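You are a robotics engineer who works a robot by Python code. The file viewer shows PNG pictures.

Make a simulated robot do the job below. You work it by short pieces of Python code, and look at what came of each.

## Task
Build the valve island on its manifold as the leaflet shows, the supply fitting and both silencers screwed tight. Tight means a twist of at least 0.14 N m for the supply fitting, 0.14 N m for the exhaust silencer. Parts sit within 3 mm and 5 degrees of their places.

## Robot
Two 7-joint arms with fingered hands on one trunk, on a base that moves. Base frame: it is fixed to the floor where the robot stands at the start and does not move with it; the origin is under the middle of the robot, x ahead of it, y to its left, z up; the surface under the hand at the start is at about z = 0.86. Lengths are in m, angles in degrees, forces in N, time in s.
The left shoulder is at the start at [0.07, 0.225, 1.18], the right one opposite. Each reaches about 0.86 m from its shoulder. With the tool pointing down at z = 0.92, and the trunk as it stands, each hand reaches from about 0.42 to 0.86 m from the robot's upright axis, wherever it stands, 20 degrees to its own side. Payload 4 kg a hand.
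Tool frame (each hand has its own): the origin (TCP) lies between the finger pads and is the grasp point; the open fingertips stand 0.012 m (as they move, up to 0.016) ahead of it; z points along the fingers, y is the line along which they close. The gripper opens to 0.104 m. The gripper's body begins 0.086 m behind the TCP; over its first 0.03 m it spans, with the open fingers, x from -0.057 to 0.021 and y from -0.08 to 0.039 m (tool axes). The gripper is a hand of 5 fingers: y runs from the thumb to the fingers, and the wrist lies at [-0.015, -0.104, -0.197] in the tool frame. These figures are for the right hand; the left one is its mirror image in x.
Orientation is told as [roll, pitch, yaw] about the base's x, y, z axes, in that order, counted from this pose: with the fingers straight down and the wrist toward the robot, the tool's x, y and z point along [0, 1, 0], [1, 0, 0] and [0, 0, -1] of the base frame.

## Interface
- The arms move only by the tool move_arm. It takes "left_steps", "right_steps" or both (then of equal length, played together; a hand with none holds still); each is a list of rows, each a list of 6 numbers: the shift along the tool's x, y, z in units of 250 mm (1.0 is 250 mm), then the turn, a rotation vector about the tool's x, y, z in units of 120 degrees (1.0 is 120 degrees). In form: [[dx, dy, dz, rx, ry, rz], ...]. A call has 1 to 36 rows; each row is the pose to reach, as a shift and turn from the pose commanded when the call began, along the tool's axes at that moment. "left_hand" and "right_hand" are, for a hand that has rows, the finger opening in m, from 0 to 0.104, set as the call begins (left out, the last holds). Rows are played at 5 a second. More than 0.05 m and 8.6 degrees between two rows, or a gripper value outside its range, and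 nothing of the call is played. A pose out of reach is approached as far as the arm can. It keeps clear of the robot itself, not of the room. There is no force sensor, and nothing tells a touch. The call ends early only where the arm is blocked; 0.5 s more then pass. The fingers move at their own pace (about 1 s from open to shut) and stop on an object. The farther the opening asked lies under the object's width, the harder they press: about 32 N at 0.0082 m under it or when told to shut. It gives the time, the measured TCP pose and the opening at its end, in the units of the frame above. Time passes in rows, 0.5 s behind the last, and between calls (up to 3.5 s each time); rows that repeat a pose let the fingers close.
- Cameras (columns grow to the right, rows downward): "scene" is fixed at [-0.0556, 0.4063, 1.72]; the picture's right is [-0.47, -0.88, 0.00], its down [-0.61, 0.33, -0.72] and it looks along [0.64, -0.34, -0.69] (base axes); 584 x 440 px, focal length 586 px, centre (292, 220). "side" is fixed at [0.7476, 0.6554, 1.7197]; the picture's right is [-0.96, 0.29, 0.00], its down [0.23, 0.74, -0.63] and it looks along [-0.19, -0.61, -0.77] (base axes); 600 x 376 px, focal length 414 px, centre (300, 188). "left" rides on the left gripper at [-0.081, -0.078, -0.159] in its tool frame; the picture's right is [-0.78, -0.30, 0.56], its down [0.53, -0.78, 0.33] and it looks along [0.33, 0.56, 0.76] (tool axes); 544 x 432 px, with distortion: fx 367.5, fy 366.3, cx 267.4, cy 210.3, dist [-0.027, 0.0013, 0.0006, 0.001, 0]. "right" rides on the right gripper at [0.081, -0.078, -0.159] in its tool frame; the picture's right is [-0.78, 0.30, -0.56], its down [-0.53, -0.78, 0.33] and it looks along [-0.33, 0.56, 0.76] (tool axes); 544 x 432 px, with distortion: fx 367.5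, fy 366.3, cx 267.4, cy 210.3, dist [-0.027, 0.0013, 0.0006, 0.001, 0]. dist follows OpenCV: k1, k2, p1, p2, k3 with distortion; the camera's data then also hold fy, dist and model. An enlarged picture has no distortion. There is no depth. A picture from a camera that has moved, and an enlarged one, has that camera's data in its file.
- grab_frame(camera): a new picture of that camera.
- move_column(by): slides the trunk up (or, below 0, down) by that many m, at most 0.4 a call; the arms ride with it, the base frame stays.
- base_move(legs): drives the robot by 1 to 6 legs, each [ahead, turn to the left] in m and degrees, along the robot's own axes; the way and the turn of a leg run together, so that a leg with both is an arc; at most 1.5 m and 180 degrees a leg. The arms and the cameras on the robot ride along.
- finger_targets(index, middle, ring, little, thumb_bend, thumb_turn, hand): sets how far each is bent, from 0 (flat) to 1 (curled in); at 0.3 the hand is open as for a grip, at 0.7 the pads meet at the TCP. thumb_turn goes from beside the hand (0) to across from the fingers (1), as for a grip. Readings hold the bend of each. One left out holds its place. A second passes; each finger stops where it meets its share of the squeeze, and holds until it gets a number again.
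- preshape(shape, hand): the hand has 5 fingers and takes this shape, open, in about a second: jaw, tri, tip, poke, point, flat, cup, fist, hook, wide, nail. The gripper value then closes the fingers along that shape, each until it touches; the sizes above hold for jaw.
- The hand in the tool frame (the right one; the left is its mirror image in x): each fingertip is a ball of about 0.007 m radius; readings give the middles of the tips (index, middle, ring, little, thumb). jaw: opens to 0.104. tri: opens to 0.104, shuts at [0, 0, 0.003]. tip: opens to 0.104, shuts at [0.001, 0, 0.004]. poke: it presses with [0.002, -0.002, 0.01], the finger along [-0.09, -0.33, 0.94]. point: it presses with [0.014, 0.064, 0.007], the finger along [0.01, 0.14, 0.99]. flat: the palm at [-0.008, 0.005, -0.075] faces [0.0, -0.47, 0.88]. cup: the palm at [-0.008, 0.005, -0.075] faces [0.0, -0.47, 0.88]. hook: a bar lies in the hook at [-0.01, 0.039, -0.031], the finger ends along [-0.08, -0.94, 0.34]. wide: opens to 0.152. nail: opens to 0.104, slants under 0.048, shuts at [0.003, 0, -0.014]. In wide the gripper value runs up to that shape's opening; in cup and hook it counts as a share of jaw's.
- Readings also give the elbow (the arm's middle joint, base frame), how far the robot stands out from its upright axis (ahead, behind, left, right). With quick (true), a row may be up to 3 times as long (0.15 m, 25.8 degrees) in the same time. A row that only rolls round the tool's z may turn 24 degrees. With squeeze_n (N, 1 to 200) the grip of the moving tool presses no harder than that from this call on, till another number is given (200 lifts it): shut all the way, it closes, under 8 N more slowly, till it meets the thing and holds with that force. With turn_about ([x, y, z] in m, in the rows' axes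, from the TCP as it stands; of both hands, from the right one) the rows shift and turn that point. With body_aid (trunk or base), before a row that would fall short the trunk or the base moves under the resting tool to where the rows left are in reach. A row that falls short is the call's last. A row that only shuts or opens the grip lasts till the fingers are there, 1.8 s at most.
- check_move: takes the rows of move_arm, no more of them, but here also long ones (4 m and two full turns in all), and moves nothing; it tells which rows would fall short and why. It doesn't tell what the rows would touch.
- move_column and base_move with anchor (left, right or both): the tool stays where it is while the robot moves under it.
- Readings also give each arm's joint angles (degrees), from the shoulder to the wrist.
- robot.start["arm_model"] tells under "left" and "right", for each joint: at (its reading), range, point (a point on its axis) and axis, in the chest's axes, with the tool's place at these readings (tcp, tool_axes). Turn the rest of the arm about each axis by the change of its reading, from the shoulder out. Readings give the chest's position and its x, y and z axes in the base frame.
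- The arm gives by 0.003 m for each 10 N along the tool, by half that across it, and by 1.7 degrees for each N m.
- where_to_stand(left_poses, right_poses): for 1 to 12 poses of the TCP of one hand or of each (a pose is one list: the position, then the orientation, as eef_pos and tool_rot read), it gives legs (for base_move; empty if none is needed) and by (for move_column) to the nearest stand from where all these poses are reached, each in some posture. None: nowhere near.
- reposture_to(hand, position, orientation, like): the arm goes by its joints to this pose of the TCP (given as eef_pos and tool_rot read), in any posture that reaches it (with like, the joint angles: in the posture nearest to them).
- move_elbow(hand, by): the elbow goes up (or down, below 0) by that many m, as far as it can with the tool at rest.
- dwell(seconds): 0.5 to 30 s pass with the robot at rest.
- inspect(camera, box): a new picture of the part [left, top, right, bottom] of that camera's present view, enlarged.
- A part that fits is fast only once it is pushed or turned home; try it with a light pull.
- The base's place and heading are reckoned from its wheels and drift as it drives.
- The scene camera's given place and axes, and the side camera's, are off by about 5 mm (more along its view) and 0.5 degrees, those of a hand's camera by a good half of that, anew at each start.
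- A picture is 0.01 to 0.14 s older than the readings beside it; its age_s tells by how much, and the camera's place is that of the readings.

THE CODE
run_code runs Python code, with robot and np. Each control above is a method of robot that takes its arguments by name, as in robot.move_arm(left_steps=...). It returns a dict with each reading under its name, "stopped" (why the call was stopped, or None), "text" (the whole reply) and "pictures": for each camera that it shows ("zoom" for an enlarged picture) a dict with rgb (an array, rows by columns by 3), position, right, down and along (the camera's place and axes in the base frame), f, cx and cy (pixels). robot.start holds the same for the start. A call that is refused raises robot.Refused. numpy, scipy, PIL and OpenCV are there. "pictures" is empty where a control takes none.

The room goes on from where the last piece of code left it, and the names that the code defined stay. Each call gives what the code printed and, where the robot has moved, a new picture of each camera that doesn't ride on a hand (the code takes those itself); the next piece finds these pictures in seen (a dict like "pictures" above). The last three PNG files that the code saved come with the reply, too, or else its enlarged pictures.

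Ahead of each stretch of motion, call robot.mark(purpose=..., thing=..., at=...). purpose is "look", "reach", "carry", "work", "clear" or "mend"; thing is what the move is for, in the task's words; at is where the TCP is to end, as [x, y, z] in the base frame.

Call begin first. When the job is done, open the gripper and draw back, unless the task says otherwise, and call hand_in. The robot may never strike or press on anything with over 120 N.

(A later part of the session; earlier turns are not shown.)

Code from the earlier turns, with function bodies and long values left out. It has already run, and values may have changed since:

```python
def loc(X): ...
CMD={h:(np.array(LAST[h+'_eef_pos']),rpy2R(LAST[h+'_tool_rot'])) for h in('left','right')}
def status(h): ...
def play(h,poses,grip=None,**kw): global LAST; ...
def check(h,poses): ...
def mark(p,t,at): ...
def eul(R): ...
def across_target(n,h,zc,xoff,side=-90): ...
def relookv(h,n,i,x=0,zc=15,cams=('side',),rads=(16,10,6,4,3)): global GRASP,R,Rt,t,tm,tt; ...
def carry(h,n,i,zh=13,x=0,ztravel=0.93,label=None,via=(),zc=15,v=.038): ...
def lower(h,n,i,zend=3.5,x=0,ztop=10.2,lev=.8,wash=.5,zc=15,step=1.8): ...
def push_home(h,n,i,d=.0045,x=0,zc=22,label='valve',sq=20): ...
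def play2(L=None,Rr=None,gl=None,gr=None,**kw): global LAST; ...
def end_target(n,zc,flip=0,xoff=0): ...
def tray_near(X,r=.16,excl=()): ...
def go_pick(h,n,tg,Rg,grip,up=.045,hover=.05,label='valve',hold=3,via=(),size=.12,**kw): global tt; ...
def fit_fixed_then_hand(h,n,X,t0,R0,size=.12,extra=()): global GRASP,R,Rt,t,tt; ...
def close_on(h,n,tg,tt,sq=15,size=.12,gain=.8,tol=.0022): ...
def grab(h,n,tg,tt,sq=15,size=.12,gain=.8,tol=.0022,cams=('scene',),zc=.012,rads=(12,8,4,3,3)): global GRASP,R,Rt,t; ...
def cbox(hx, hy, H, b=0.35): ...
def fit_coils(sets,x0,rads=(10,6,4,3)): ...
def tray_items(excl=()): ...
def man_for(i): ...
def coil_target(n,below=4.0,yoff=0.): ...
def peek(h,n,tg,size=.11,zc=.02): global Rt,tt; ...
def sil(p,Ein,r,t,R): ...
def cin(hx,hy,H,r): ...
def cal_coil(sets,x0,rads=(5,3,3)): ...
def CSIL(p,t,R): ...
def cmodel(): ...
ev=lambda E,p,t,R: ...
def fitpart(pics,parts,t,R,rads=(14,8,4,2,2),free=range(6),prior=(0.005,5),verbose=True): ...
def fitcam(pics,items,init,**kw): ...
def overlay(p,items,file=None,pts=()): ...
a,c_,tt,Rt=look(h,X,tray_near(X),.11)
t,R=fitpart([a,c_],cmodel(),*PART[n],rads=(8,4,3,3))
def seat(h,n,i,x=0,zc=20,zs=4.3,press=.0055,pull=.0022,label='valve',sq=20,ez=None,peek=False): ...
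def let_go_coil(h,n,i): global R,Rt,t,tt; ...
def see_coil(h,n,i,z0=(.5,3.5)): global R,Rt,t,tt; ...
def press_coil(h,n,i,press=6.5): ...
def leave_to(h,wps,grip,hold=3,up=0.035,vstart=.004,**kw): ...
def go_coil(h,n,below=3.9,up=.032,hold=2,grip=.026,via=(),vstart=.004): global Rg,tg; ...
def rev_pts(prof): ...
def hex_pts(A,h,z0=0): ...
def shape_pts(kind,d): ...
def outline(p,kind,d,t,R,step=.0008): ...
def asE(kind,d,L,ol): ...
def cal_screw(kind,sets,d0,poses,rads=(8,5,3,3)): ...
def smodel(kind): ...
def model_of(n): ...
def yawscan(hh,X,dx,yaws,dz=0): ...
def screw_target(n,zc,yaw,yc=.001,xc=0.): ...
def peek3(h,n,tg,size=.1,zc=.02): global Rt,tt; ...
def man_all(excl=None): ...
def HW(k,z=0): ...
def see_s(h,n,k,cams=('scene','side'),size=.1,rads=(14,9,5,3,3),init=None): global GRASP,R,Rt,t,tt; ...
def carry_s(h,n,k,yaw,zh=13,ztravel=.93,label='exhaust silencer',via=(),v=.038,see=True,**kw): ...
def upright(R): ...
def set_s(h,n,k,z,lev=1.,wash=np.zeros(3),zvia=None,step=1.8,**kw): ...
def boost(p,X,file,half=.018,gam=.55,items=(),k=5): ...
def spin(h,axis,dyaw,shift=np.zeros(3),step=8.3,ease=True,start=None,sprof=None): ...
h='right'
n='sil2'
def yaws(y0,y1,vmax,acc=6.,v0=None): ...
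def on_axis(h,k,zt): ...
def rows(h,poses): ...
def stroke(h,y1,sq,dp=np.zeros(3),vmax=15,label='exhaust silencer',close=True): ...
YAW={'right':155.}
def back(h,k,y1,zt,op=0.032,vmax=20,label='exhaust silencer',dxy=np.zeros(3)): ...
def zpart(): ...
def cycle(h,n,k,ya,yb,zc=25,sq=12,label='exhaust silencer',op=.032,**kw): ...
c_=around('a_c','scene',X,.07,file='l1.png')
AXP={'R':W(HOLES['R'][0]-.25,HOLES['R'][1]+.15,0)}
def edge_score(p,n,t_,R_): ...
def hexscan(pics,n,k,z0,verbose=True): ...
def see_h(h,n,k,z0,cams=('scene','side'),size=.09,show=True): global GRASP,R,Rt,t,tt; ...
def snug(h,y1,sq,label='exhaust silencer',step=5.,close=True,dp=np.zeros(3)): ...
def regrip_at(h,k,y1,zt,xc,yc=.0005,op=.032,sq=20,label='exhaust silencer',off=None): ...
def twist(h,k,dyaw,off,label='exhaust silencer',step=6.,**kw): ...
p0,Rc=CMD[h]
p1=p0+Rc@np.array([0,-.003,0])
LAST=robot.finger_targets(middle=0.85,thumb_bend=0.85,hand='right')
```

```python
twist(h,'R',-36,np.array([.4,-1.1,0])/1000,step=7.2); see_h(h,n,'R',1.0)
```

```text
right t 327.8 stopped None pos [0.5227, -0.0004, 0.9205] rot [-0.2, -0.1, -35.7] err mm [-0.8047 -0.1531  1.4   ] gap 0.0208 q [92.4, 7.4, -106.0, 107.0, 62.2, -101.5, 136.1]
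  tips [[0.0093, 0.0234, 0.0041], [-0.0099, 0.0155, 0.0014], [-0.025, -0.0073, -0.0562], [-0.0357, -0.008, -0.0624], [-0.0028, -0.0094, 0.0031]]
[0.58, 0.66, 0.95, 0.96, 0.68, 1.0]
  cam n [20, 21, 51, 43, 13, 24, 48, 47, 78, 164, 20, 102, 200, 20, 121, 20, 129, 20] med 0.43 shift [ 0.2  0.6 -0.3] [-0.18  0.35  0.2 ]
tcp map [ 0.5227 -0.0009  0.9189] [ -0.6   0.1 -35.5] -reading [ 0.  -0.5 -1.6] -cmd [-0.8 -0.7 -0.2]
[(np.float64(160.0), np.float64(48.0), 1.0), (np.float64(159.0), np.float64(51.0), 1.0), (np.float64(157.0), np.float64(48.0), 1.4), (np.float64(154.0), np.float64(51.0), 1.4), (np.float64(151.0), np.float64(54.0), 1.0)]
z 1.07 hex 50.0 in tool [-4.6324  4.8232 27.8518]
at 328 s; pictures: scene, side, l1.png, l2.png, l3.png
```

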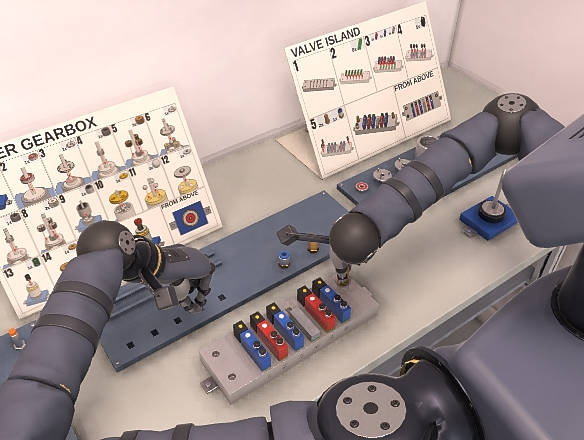

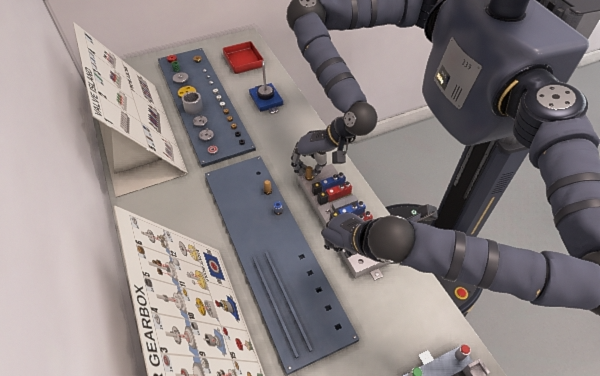

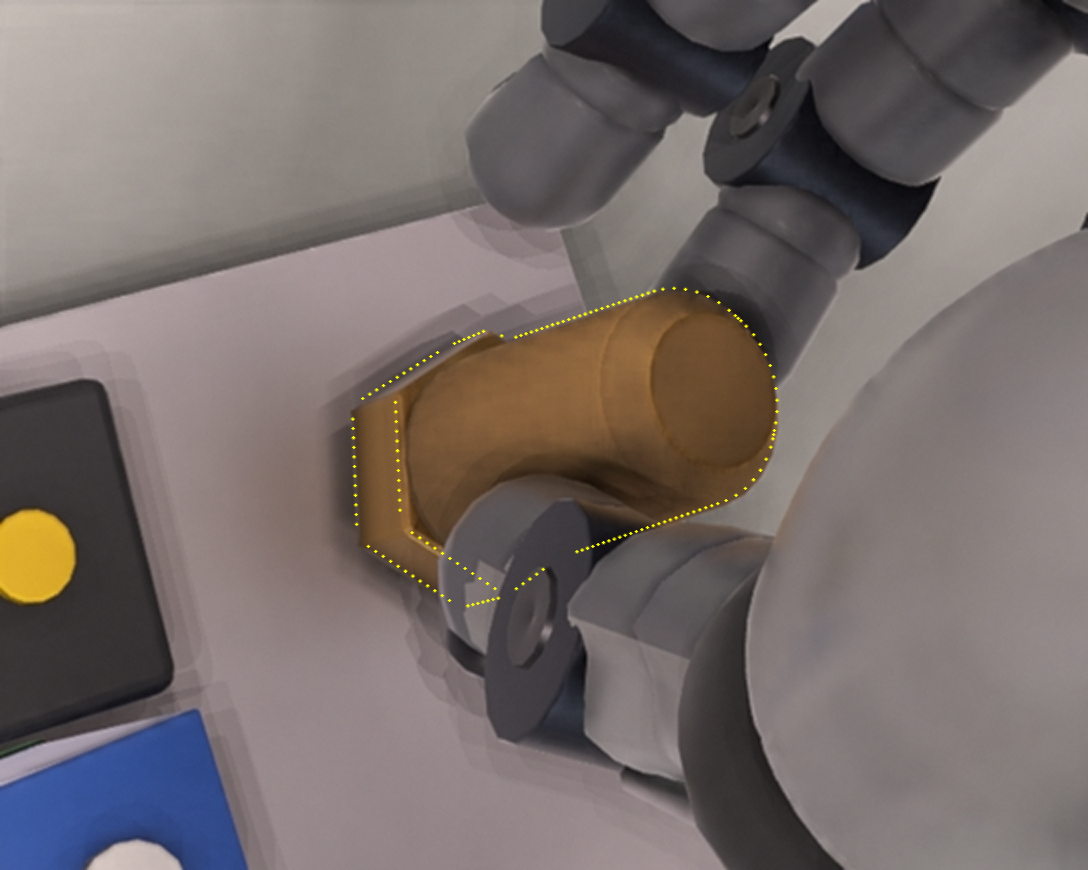

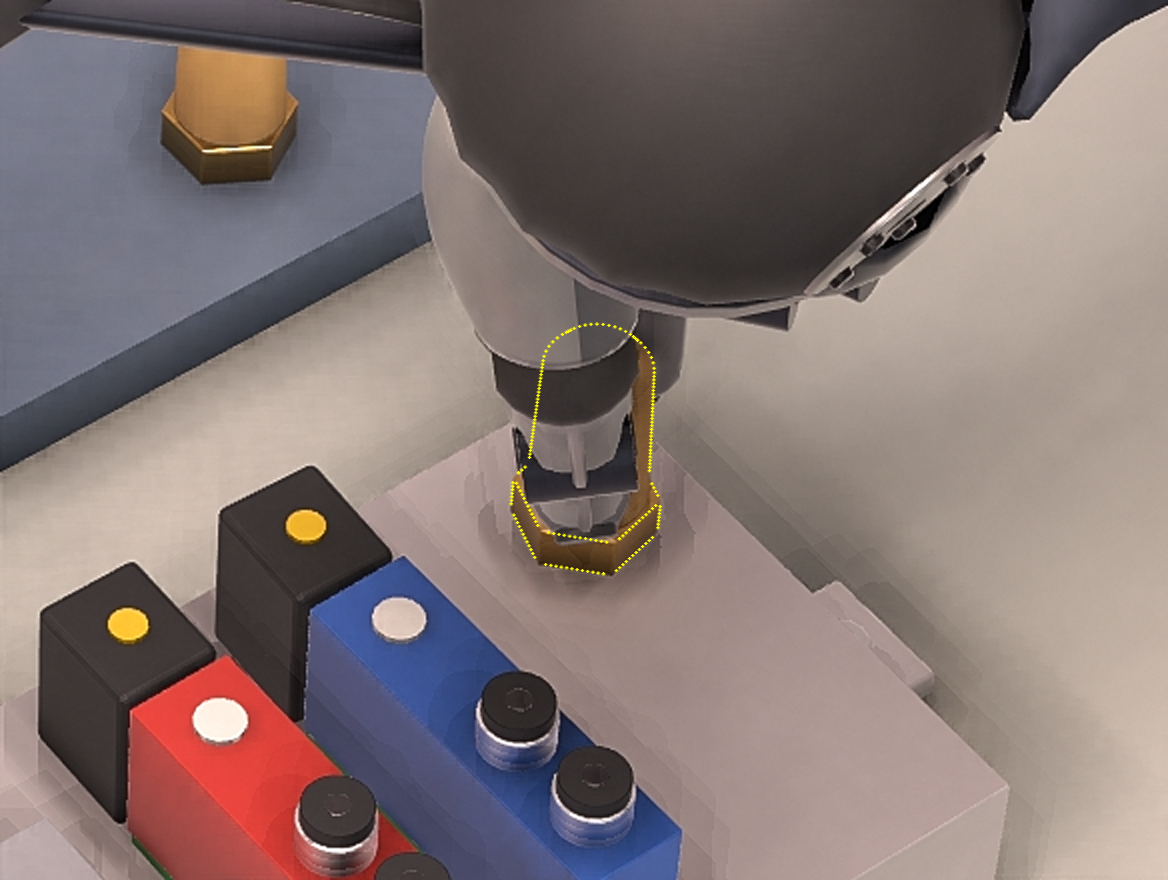

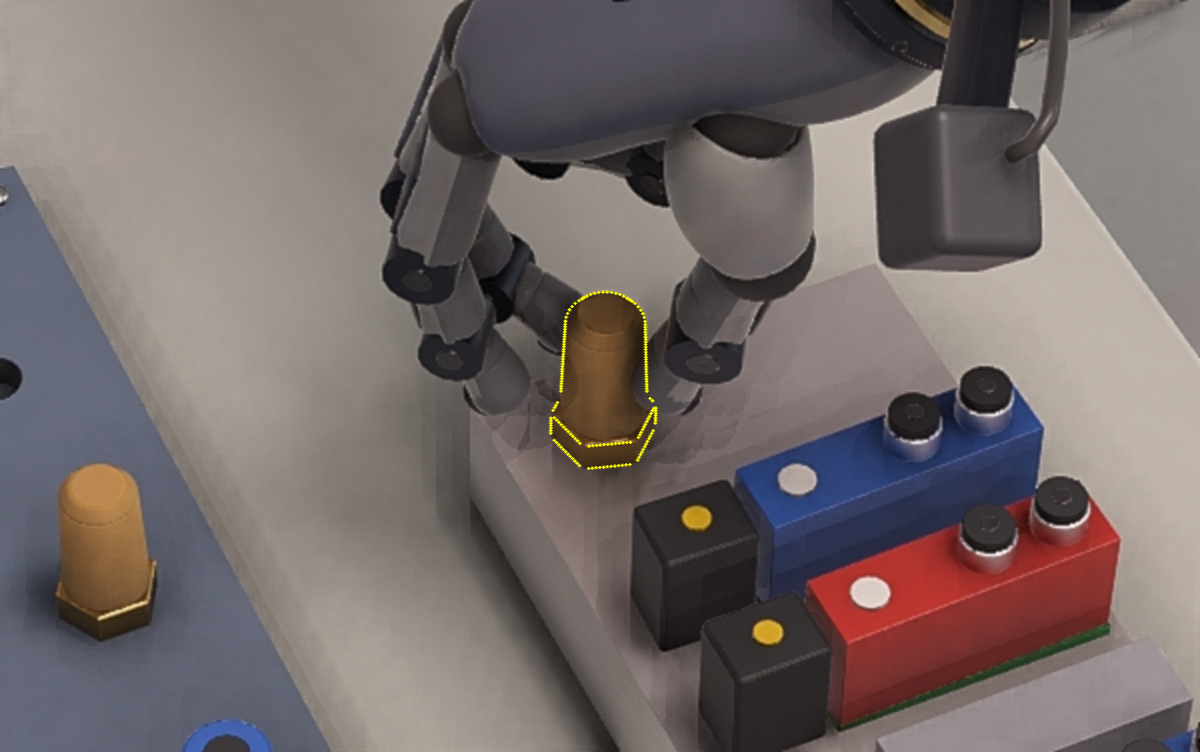

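```python
print(eul(R)); E_=ev(model_of(n)[0][0],c_,t,R); E_=E_[E_[:,2]<.001]; rr=np.hypot(E_[:,0],E_[:,1]); print('corner dirs',np.round(np.degrees(np.arctan2(E_[rr>.0111,1],E_[rr>.0111,0]))))
regrip_at(h,'R',22,8.2,-.0052,yc=.0005,op=.035,sq=32,off=np.array([.5,-1.2,-.7])/1000)
see_h(h,n,'R',1.0); print('tcp above manifold',loc(tt)[2])
```

```text
[ 0.      0.     50.0322]
corner dirs []
right t 330.6 stopped None pos [0.5211, -0.0005, 0.9032] rot [0.0, -0.1, 22.3] err mm [0.2242 1.3386 0.8   ] gap 0.0354 q [97.4, 23.5, -115.0, 119.4, 44.4, -62.2, 91.0]
  tips [[0.0097, 0.024, 0.0038], [-0.0086, 0.0239, 0.0043], [-0.025, -0.0073, -0.0562], [-0.0357, -0.008, -0.0624], [-0.0001, -0.0244, 0.0025]]
  cam n [9, 25, 25, 9, 14, 46, 26, 73, 226, 169, 311, 20, 78, 18, 24, 16, 121, 90, 165, 20, 57, 80, 18, 72, 94, 20, 115, 20, 120, 20, 114, 20, 30] med 0.36 shift [ 0.7 -0.6  1.4] [-0.42  0.12  0.05]
tcp map [ 0.5216 -0.0021  0.9033] [-0.3  0.2 22.3] -reading [ 0.5 -1.6  0.1] -cmd [ 0.8 -0.2  0.9]
[(np.float64(192.0), np.float64(54.0), 1.0), (np.float64(187.0), np.float64(48.0), 1.0), (np.float64(186.0), np.float64(51.0), 1.0), (np.float64(186.0), np.float64(54.0), 0.6), (np.float64(183.0), np.float64(51.0), 0.6)]
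z 0.88 hex 51.6 in tool [-5.9376 -0.1223 12.4121]
tcp above manifold 13.252940165061954
at 331 s; pictures: scene, side, l1.png, l2.png, l3.png
```

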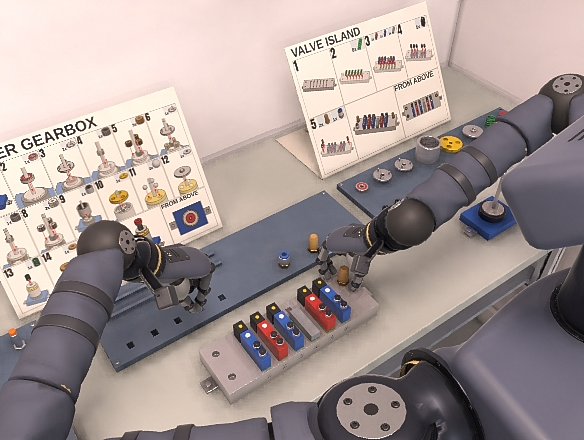

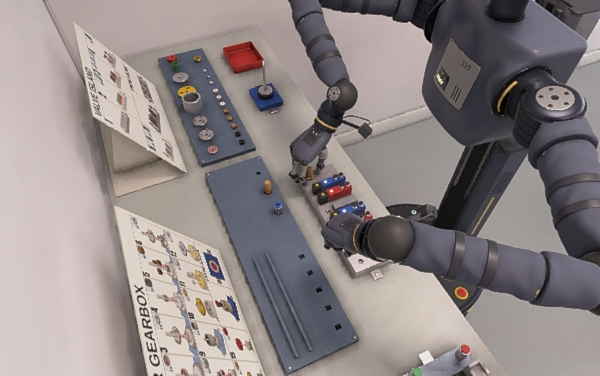

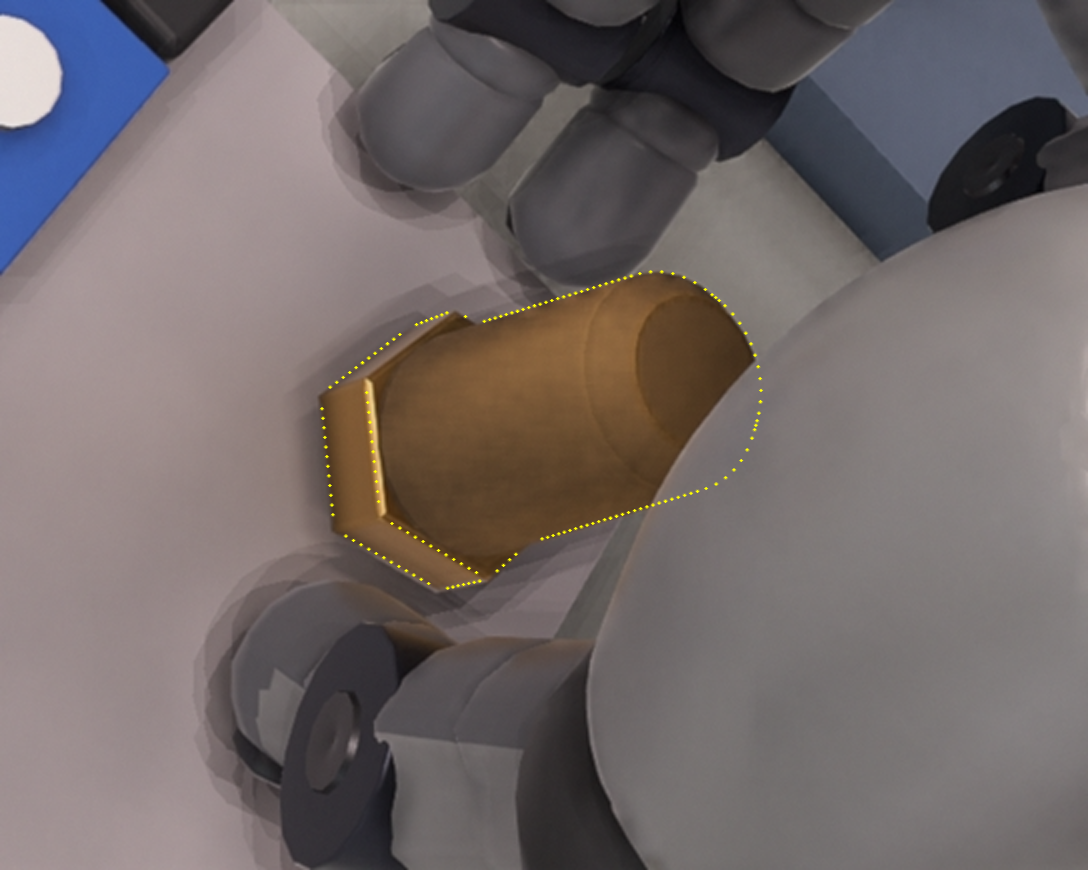

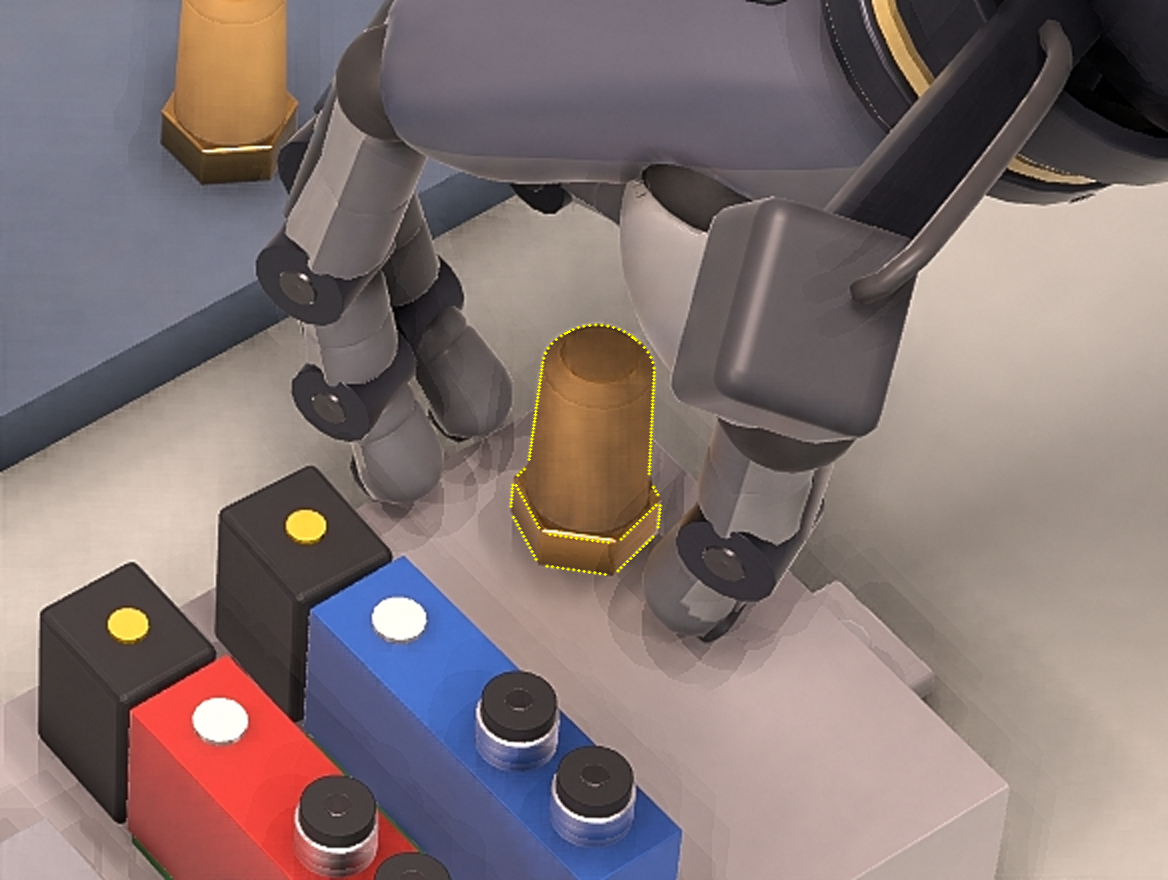

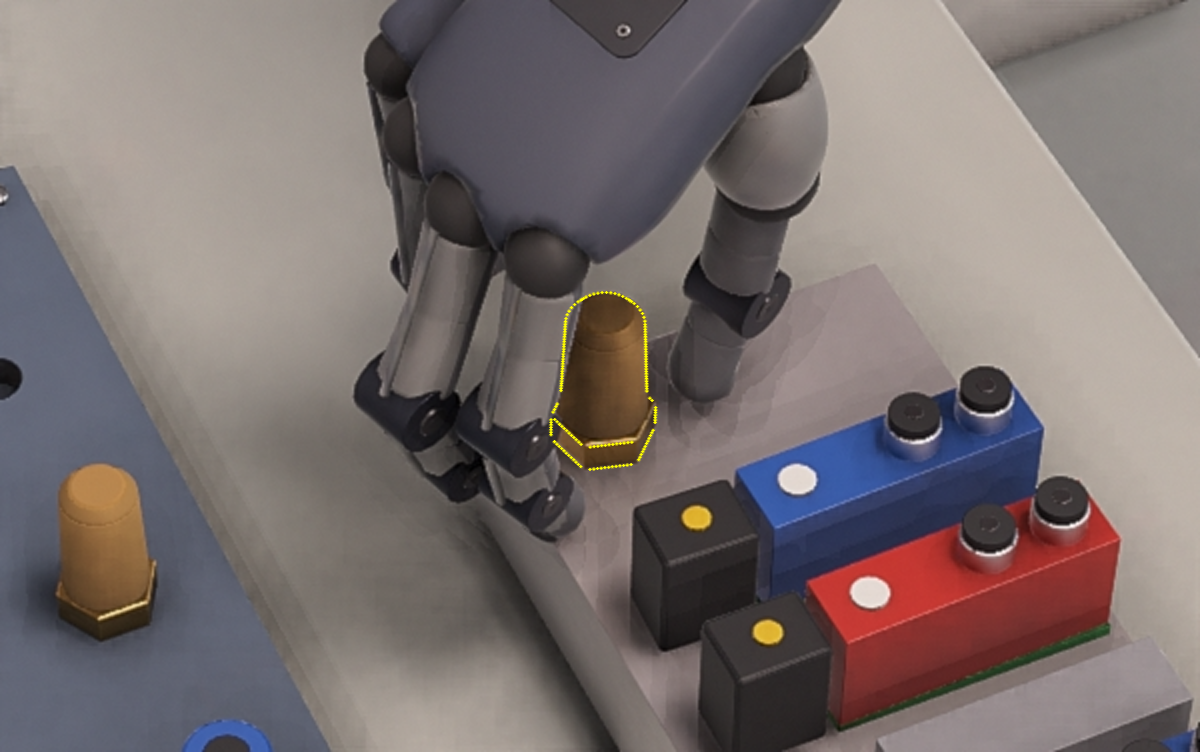

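```python
p0,Rc=CMD[h]; p1=p0+Rc@np.array([-.0007,-.0005,.0024])
mark('work','exhaust silencer',p1)
play(h,[(p1,Rc)]*2); status(h)
LAST=robot.finger_targets(middle=0.85,thumb_bend=0.85,hand='right'); status(h); print(LAST['right_bend'])
see_h(h,n,'R',1.0); print('tcp above manifold',loc(tt)[2])
```

```text
right t 331.1 stopped None pos [0.5212, -0.0007, 0.903] rot [0.1, -0.1, 22.3] err mm [0.5256 1.9749 3.    ] gap 0.0358 q [97.3, 23.7, -115.0, 119.3, 44.4, -61.9, 90.8]
  tips [[0.0097, 0.024, 0.0038], [-0.0086, 0.0239, 0.0043], [-0.025, -0.0073, -0.0562], [-0.0357, -0.008, -0.0624], [-0.0001, -0.0244, 0.0025]]
right t 332.4 stopped None pos [0.5253, -0.0036, 0.9048] rot [0.0, 0.2, 22.1] err mm [ 4.6256 -0.9251  4.8   ] gap 0.028 q [97.7, 23.9, -114.9, 118.9, 45.3, -61.7, 90.1]
  tips [[0.0097, 0.024, 0.0038], [-0.0073, 0.0102, -0.0001], [-0.025, -0.0073, -0.0562], [-0.0357, -0.008, -0.0624], [0.0042, -0.019, 0.0046]]
[0.57, 0.7, 0.95, 0.96, 0.67, 0.99]
  cam n [18, 24, 24, 9, 15, 60, 14, 38, 196, 204, 312, 20, 91, 19, 24, 21, 109, 85, 163, 20, 57, 79, 16, 60, 76, 9, 120, 20, 121, 20, 112, 20, 22] med 0.47 shift [-0.1 -0.1  0.4] [-0.28  0.12  0.07]
tcp map [ 0.5252 -0.0048  0.9042] [-0.2  0.4 22.2] -reading [-0.1 -1.2 -0.6] -cmd [ 4.6 -2.2  4.2]
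[(np.float64(134.0), np.float64(54.0), 1.0), (np.float64(128.0), np.float64(57.0), 1.0), (np.float64(128.0), np.float64(48.0), 1.0), (np.float64(127.0), np.float64(54.0), 0.6), (np.float64(126.0), np.float64(54.0), 1.4)]
z 1.01 hex 51.4 in tool [-2.0357 -2.3132 13.2373]
tcp above manifold 14.221070133678126
at 332 s; pictures: scene, side, l1.png, l2.png, l3.png
```

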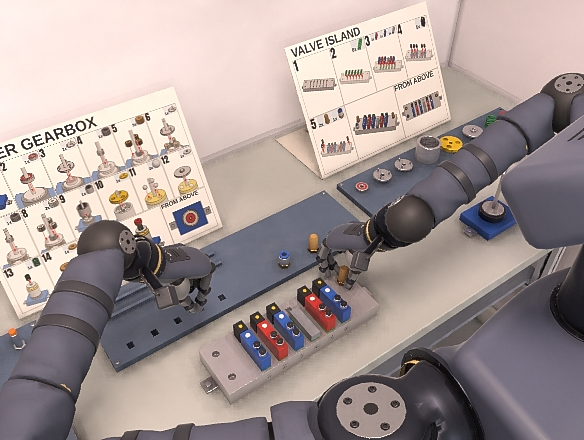

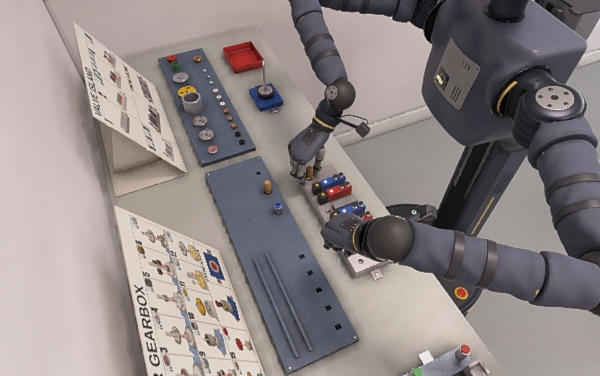

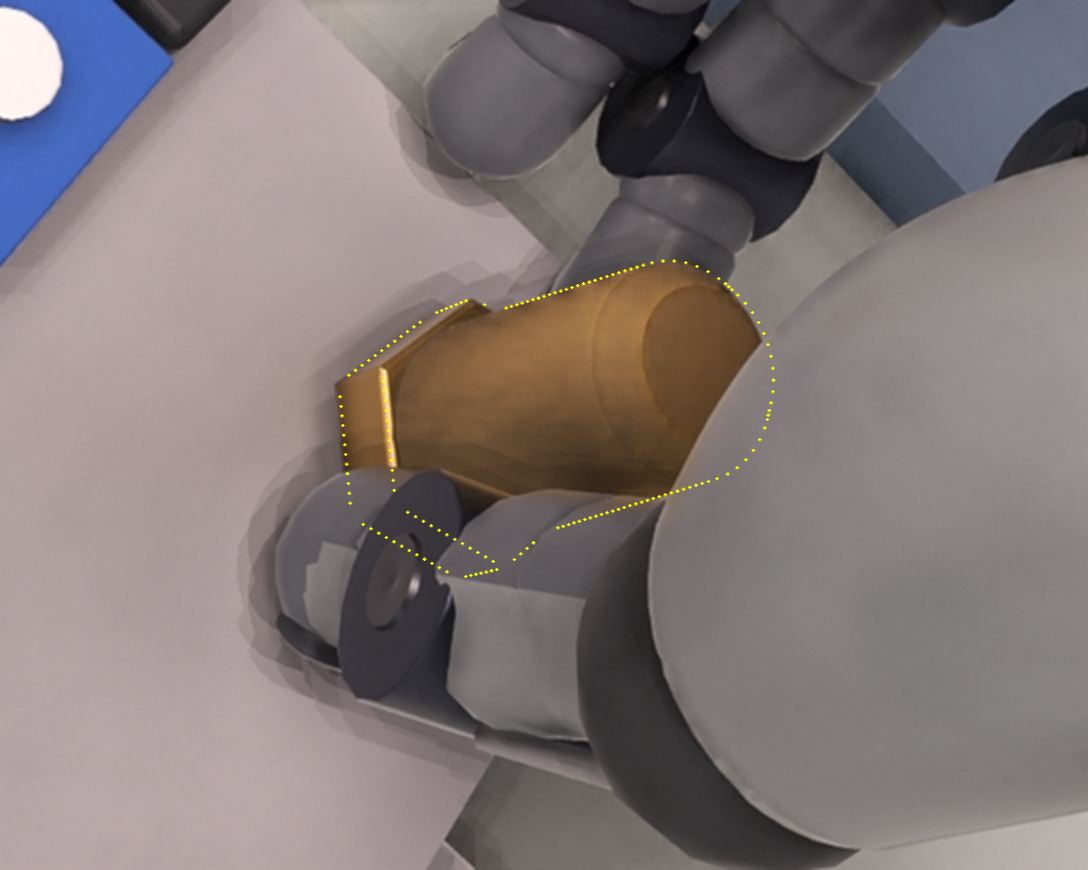

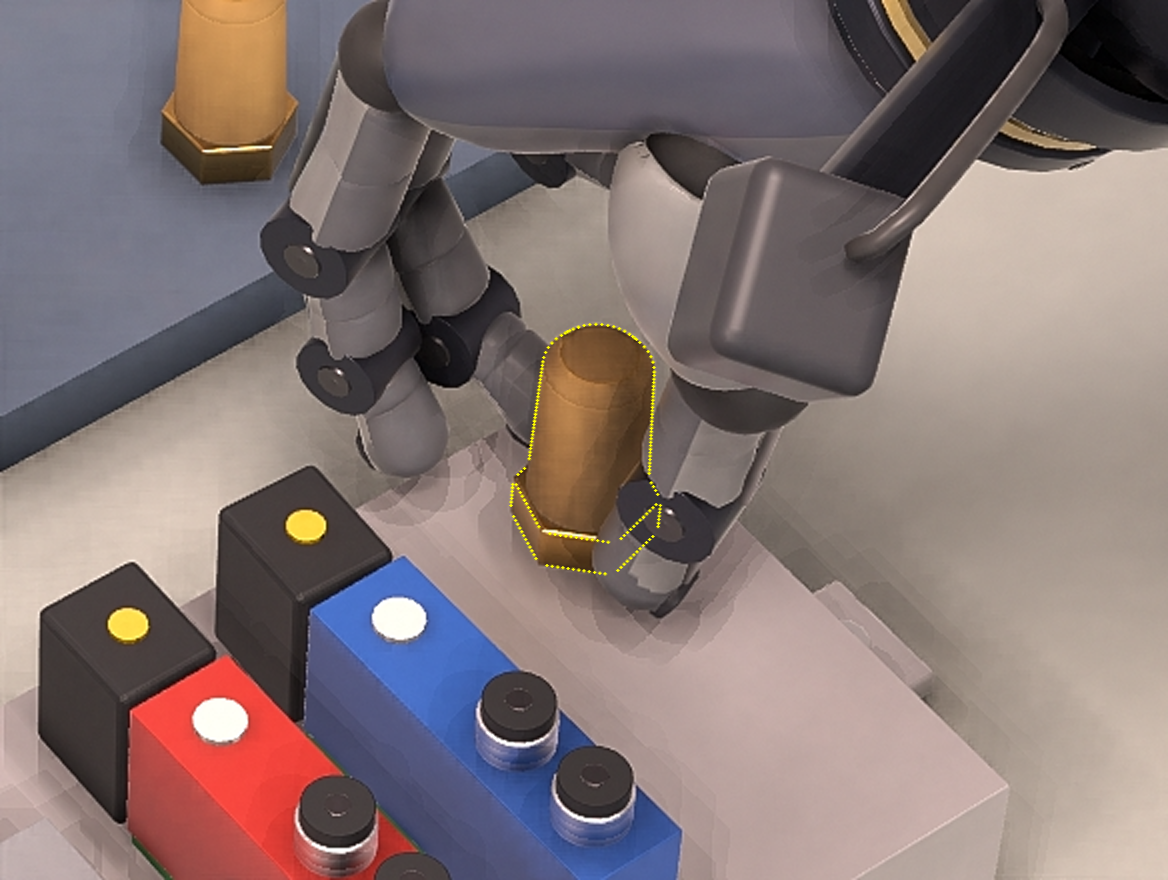

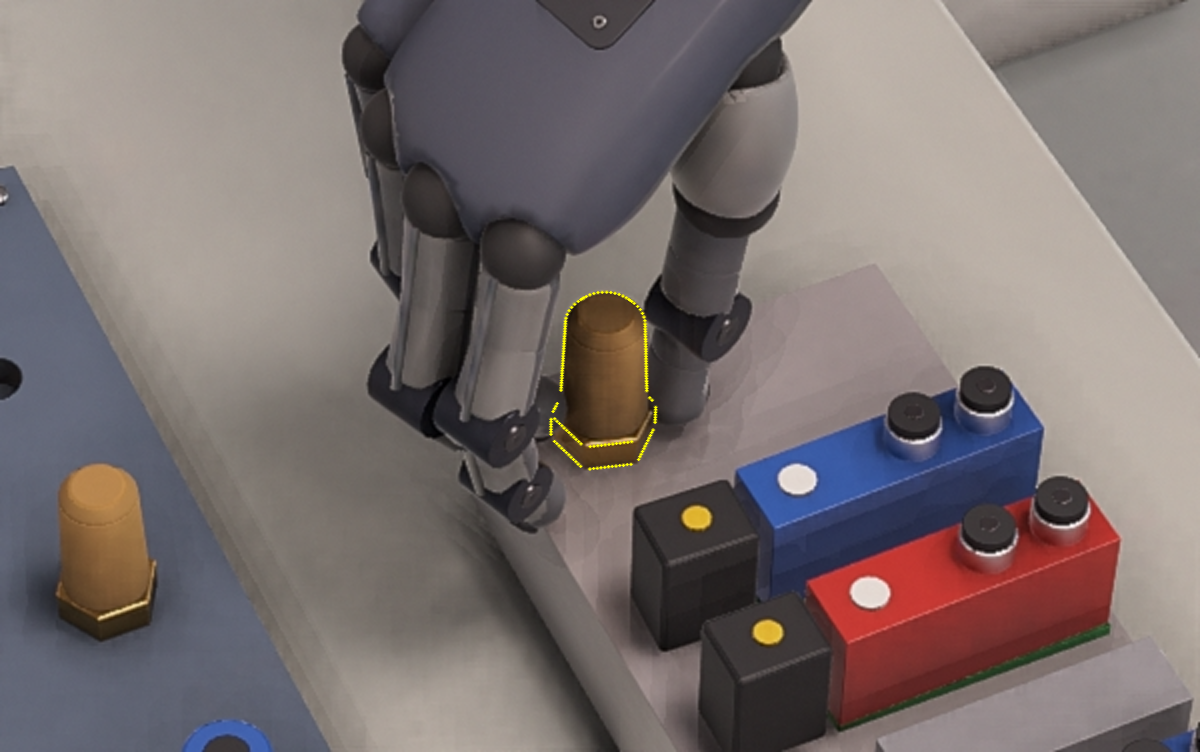

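```python
p0,Rc=CMD[h]; p1=p0+Rc@np.array([-.001,0,-.0042])
mark('mend','exhaust silencer',p1)
play(h,[(p1,Rc)]*2); status(h)
LAST=robot.finger_targets(middle=0.85,thumb_bend=0.85,hand='right'); status(h); print(LAST['right_bend'])
see_h(h,n,'R',1.0); print('tcp above manifold',loc(tt)[2])
```

```text
right t 333.2 stopped None pos [0.5253, -0.0037, 0.9048] rot [0.0, 0.1, 22.2] err mm [ 4.251  -0.0979  0.6   ] gap 0.0278 q [97.6, 23.8, -115.8, 119.0, 44.2, -61.3, 91.0]
  tips [[0.0097, 0.024, 0.0038], [-0.0073, 0.0102, -0.0001], [-0.025, -0.0073, -0.0562], [-0.0357, -0.008, -0.0624], [0.0037, -0.018, 0.0051]]
right t 334.2 stopped None pos [0.5214, -0.0023, 0.9055] rot [0.0, 0.0, 22.5] err mm [0.351  1.3021 1.3   ] gap 0.0233 q [97.5, 23.6, -115.8, 119.3, 43.8, -61.4, 91.3]
  tips [[0.0097, 0.024, 0.0038], [-0.0111, 0.012, -0.0004], [-0.025, -0.0073, -0.0562], [-0.0357, -0.008, -0.0624], [0.0038, -0.0138, 0.0037]]
[0.57, 0.7, 0.95, 0.96, 0.67, 1.0]
  cam n [16, 24, 24, 9, 15, 60, 20, 45, 199, 208, 312, 20, 50, 17, 24, 16, 121, 88, 168, 20, 59, 83, 20, 69, 90, 18, 63, 20, 120, 20, 114, 20, 31] med 0.46 shift [ 0.9  0.  -0.3] [-0.23  0.07  0.01]
tcp map [ 0.5223 -0.0034  0.9043] [-0.2  0.2 22.5] -reading [ 0.9 -1.1 -1.2] -cmd [1.3 0.2 0.1]
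[(np.float64(126.0), np.float64(54.0), 1.0), (np.float64(122.0), np.float64(48.0), 1.0), (np.float64(121.0), np.float64(48.0), 1.4), (np.float64(121.0), np.float64(57.0), 1.0), (np.float64(118.0), np.float64(51.0), 1.0)]
z 1.03 hex 50.2 in tool [-4.4404 -0.2521 13.3148]
tcp above manifold 14.334469226101266
at 334 s; pictures: scene, side, l1.png, l2.png, l3.png
```

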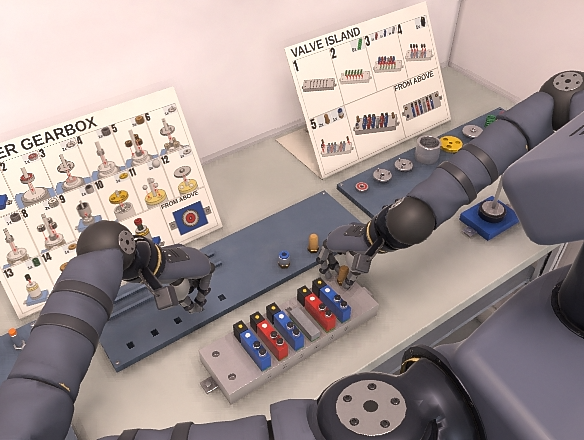

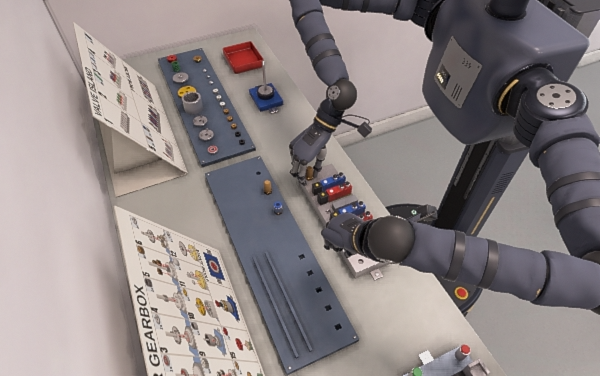

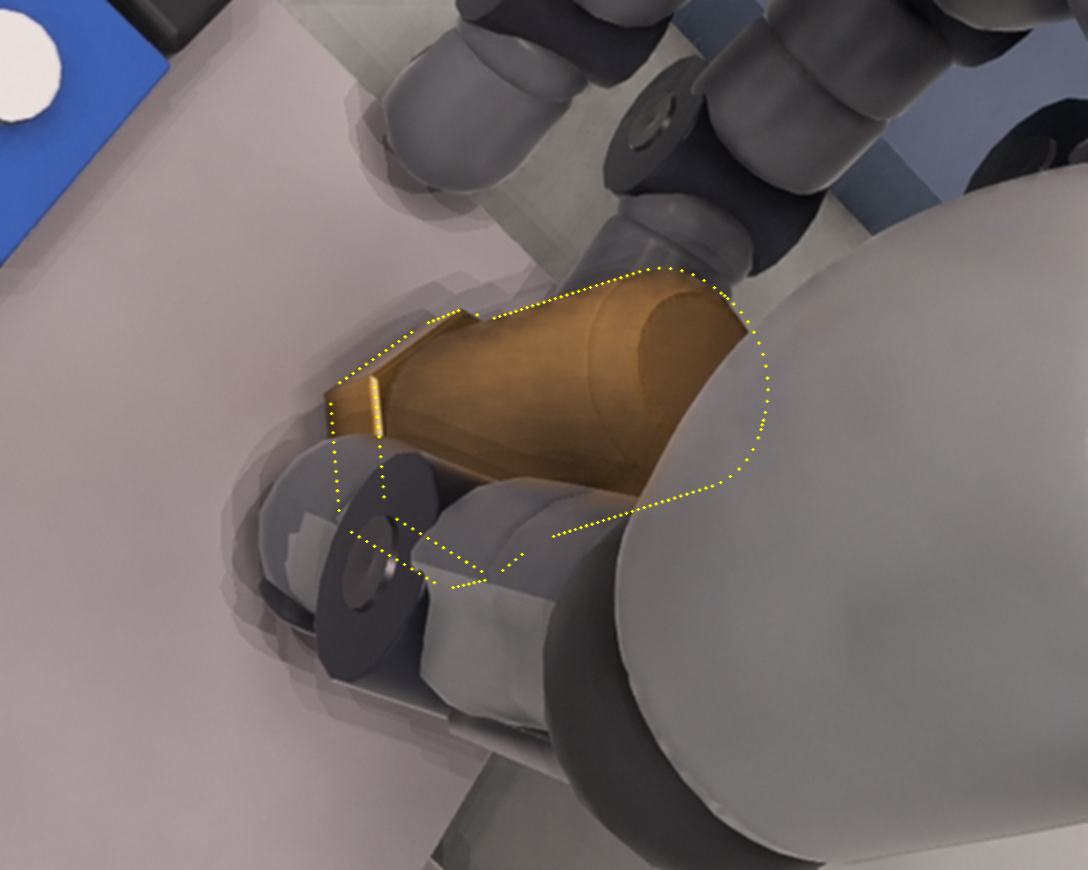

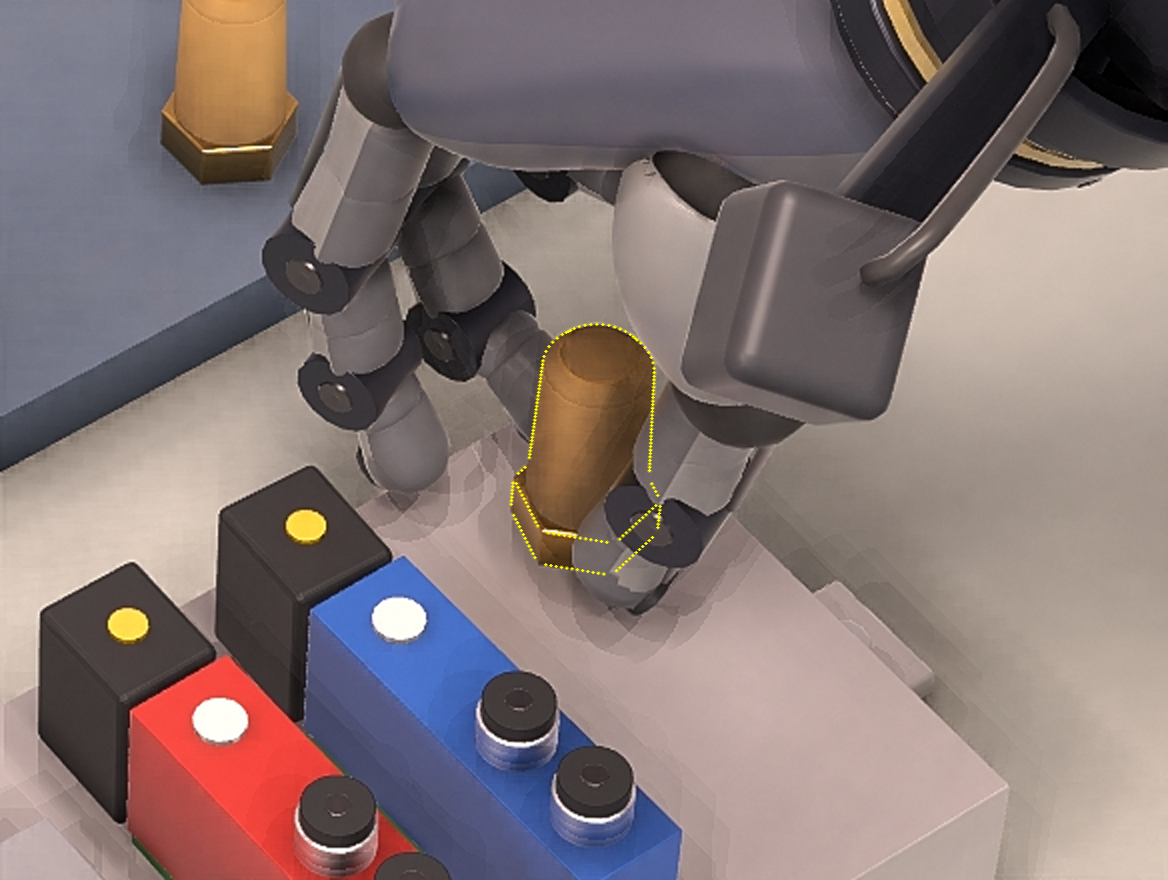

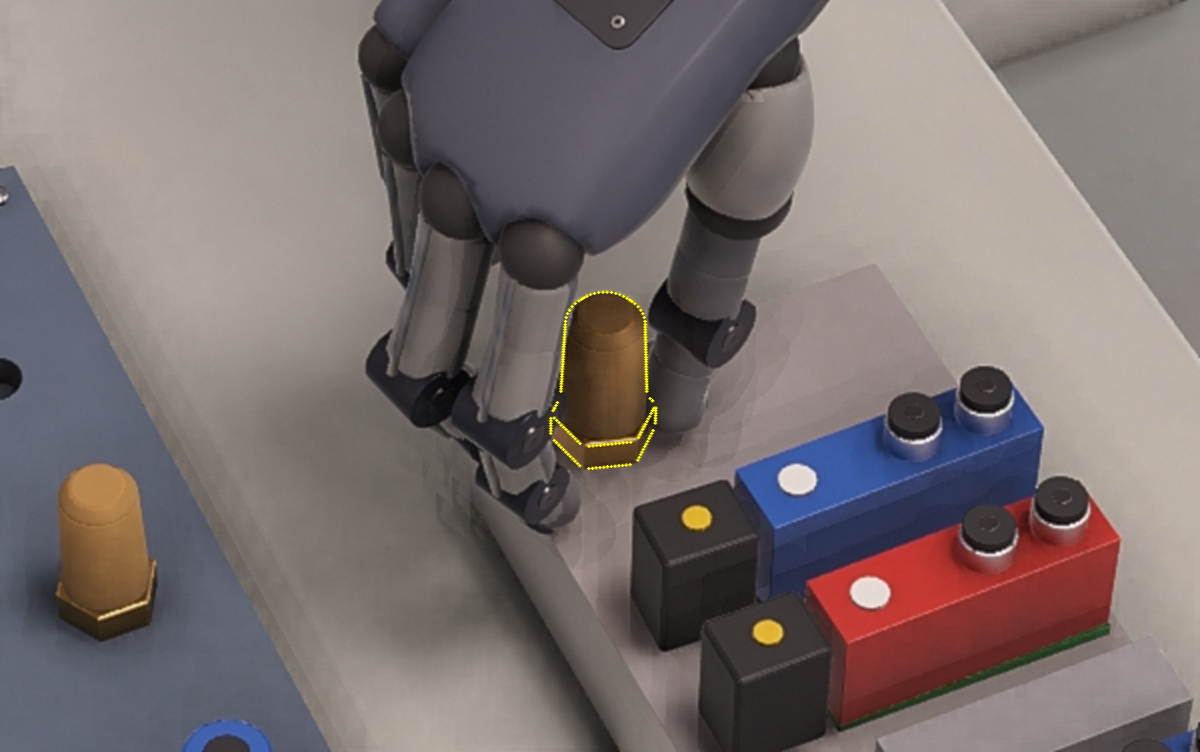

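```python
twist(h,'R',-40,np.array([1.2,-.2,0])/1000,step=8); see_h(h,n,'R',1.0); print('tcp above manifold',loc(tt)[2])
```

```text
right t 335.6 stopped None pos [0.5253, -0.0015, 0.9048] rot [-0.1, 0.2, -17.5] err mm [1.4032 2.0188 0.6   ] gap 0.0262 q [93.2, 12.3, -109.3, 112.6, 53.8, -90.9, 123.1]
  tips [[0.0097, 0.024, 0.0038], [-0.0094, 0.0119, 0.0], [-0.025, -0.0073, -0.0562], [-0.0357, -0.008, -0.0624], [-0.0023, -0.0161, 0.004]]
[0.57, 0.69, 0.95, 0.96, 0.67, 1.0]
  cam n [21, 30, 30, 10, 51, 11, 24, 41, 48, 132, 172, 20, 134, 180, 20, 124, 20, 121, 20, 11, 24] med 0.36 shift [-0.3  0.6  1.5] [-0.16  0.23 -0.01]
tcp map [ 0.5253 -0.002   0.9054] [ -0.3   0.4 -17.5] -reading [ 0.  -0.5  0.6] -cmd [1.4 1.5 1.2]
[(np.float64(135.0), np.float64(45.0), 1.0), (np.float64(131.0), np.float64(45.0), 1.4), (np.float64(126.0), np.float64(48.0), 1.0), (np.float64(124.0), np.float64(48.0), 1.4), (np.float64(121.0), np.float64(45.0), 0.6)]
z 1.07 hex 44.4 in tool [-5.7394  0.3387 14.3605]
tcp above manifold 15.39514498227712
at 336 s; pictures: scene, side, l1.png, l2.png, l3.png
```

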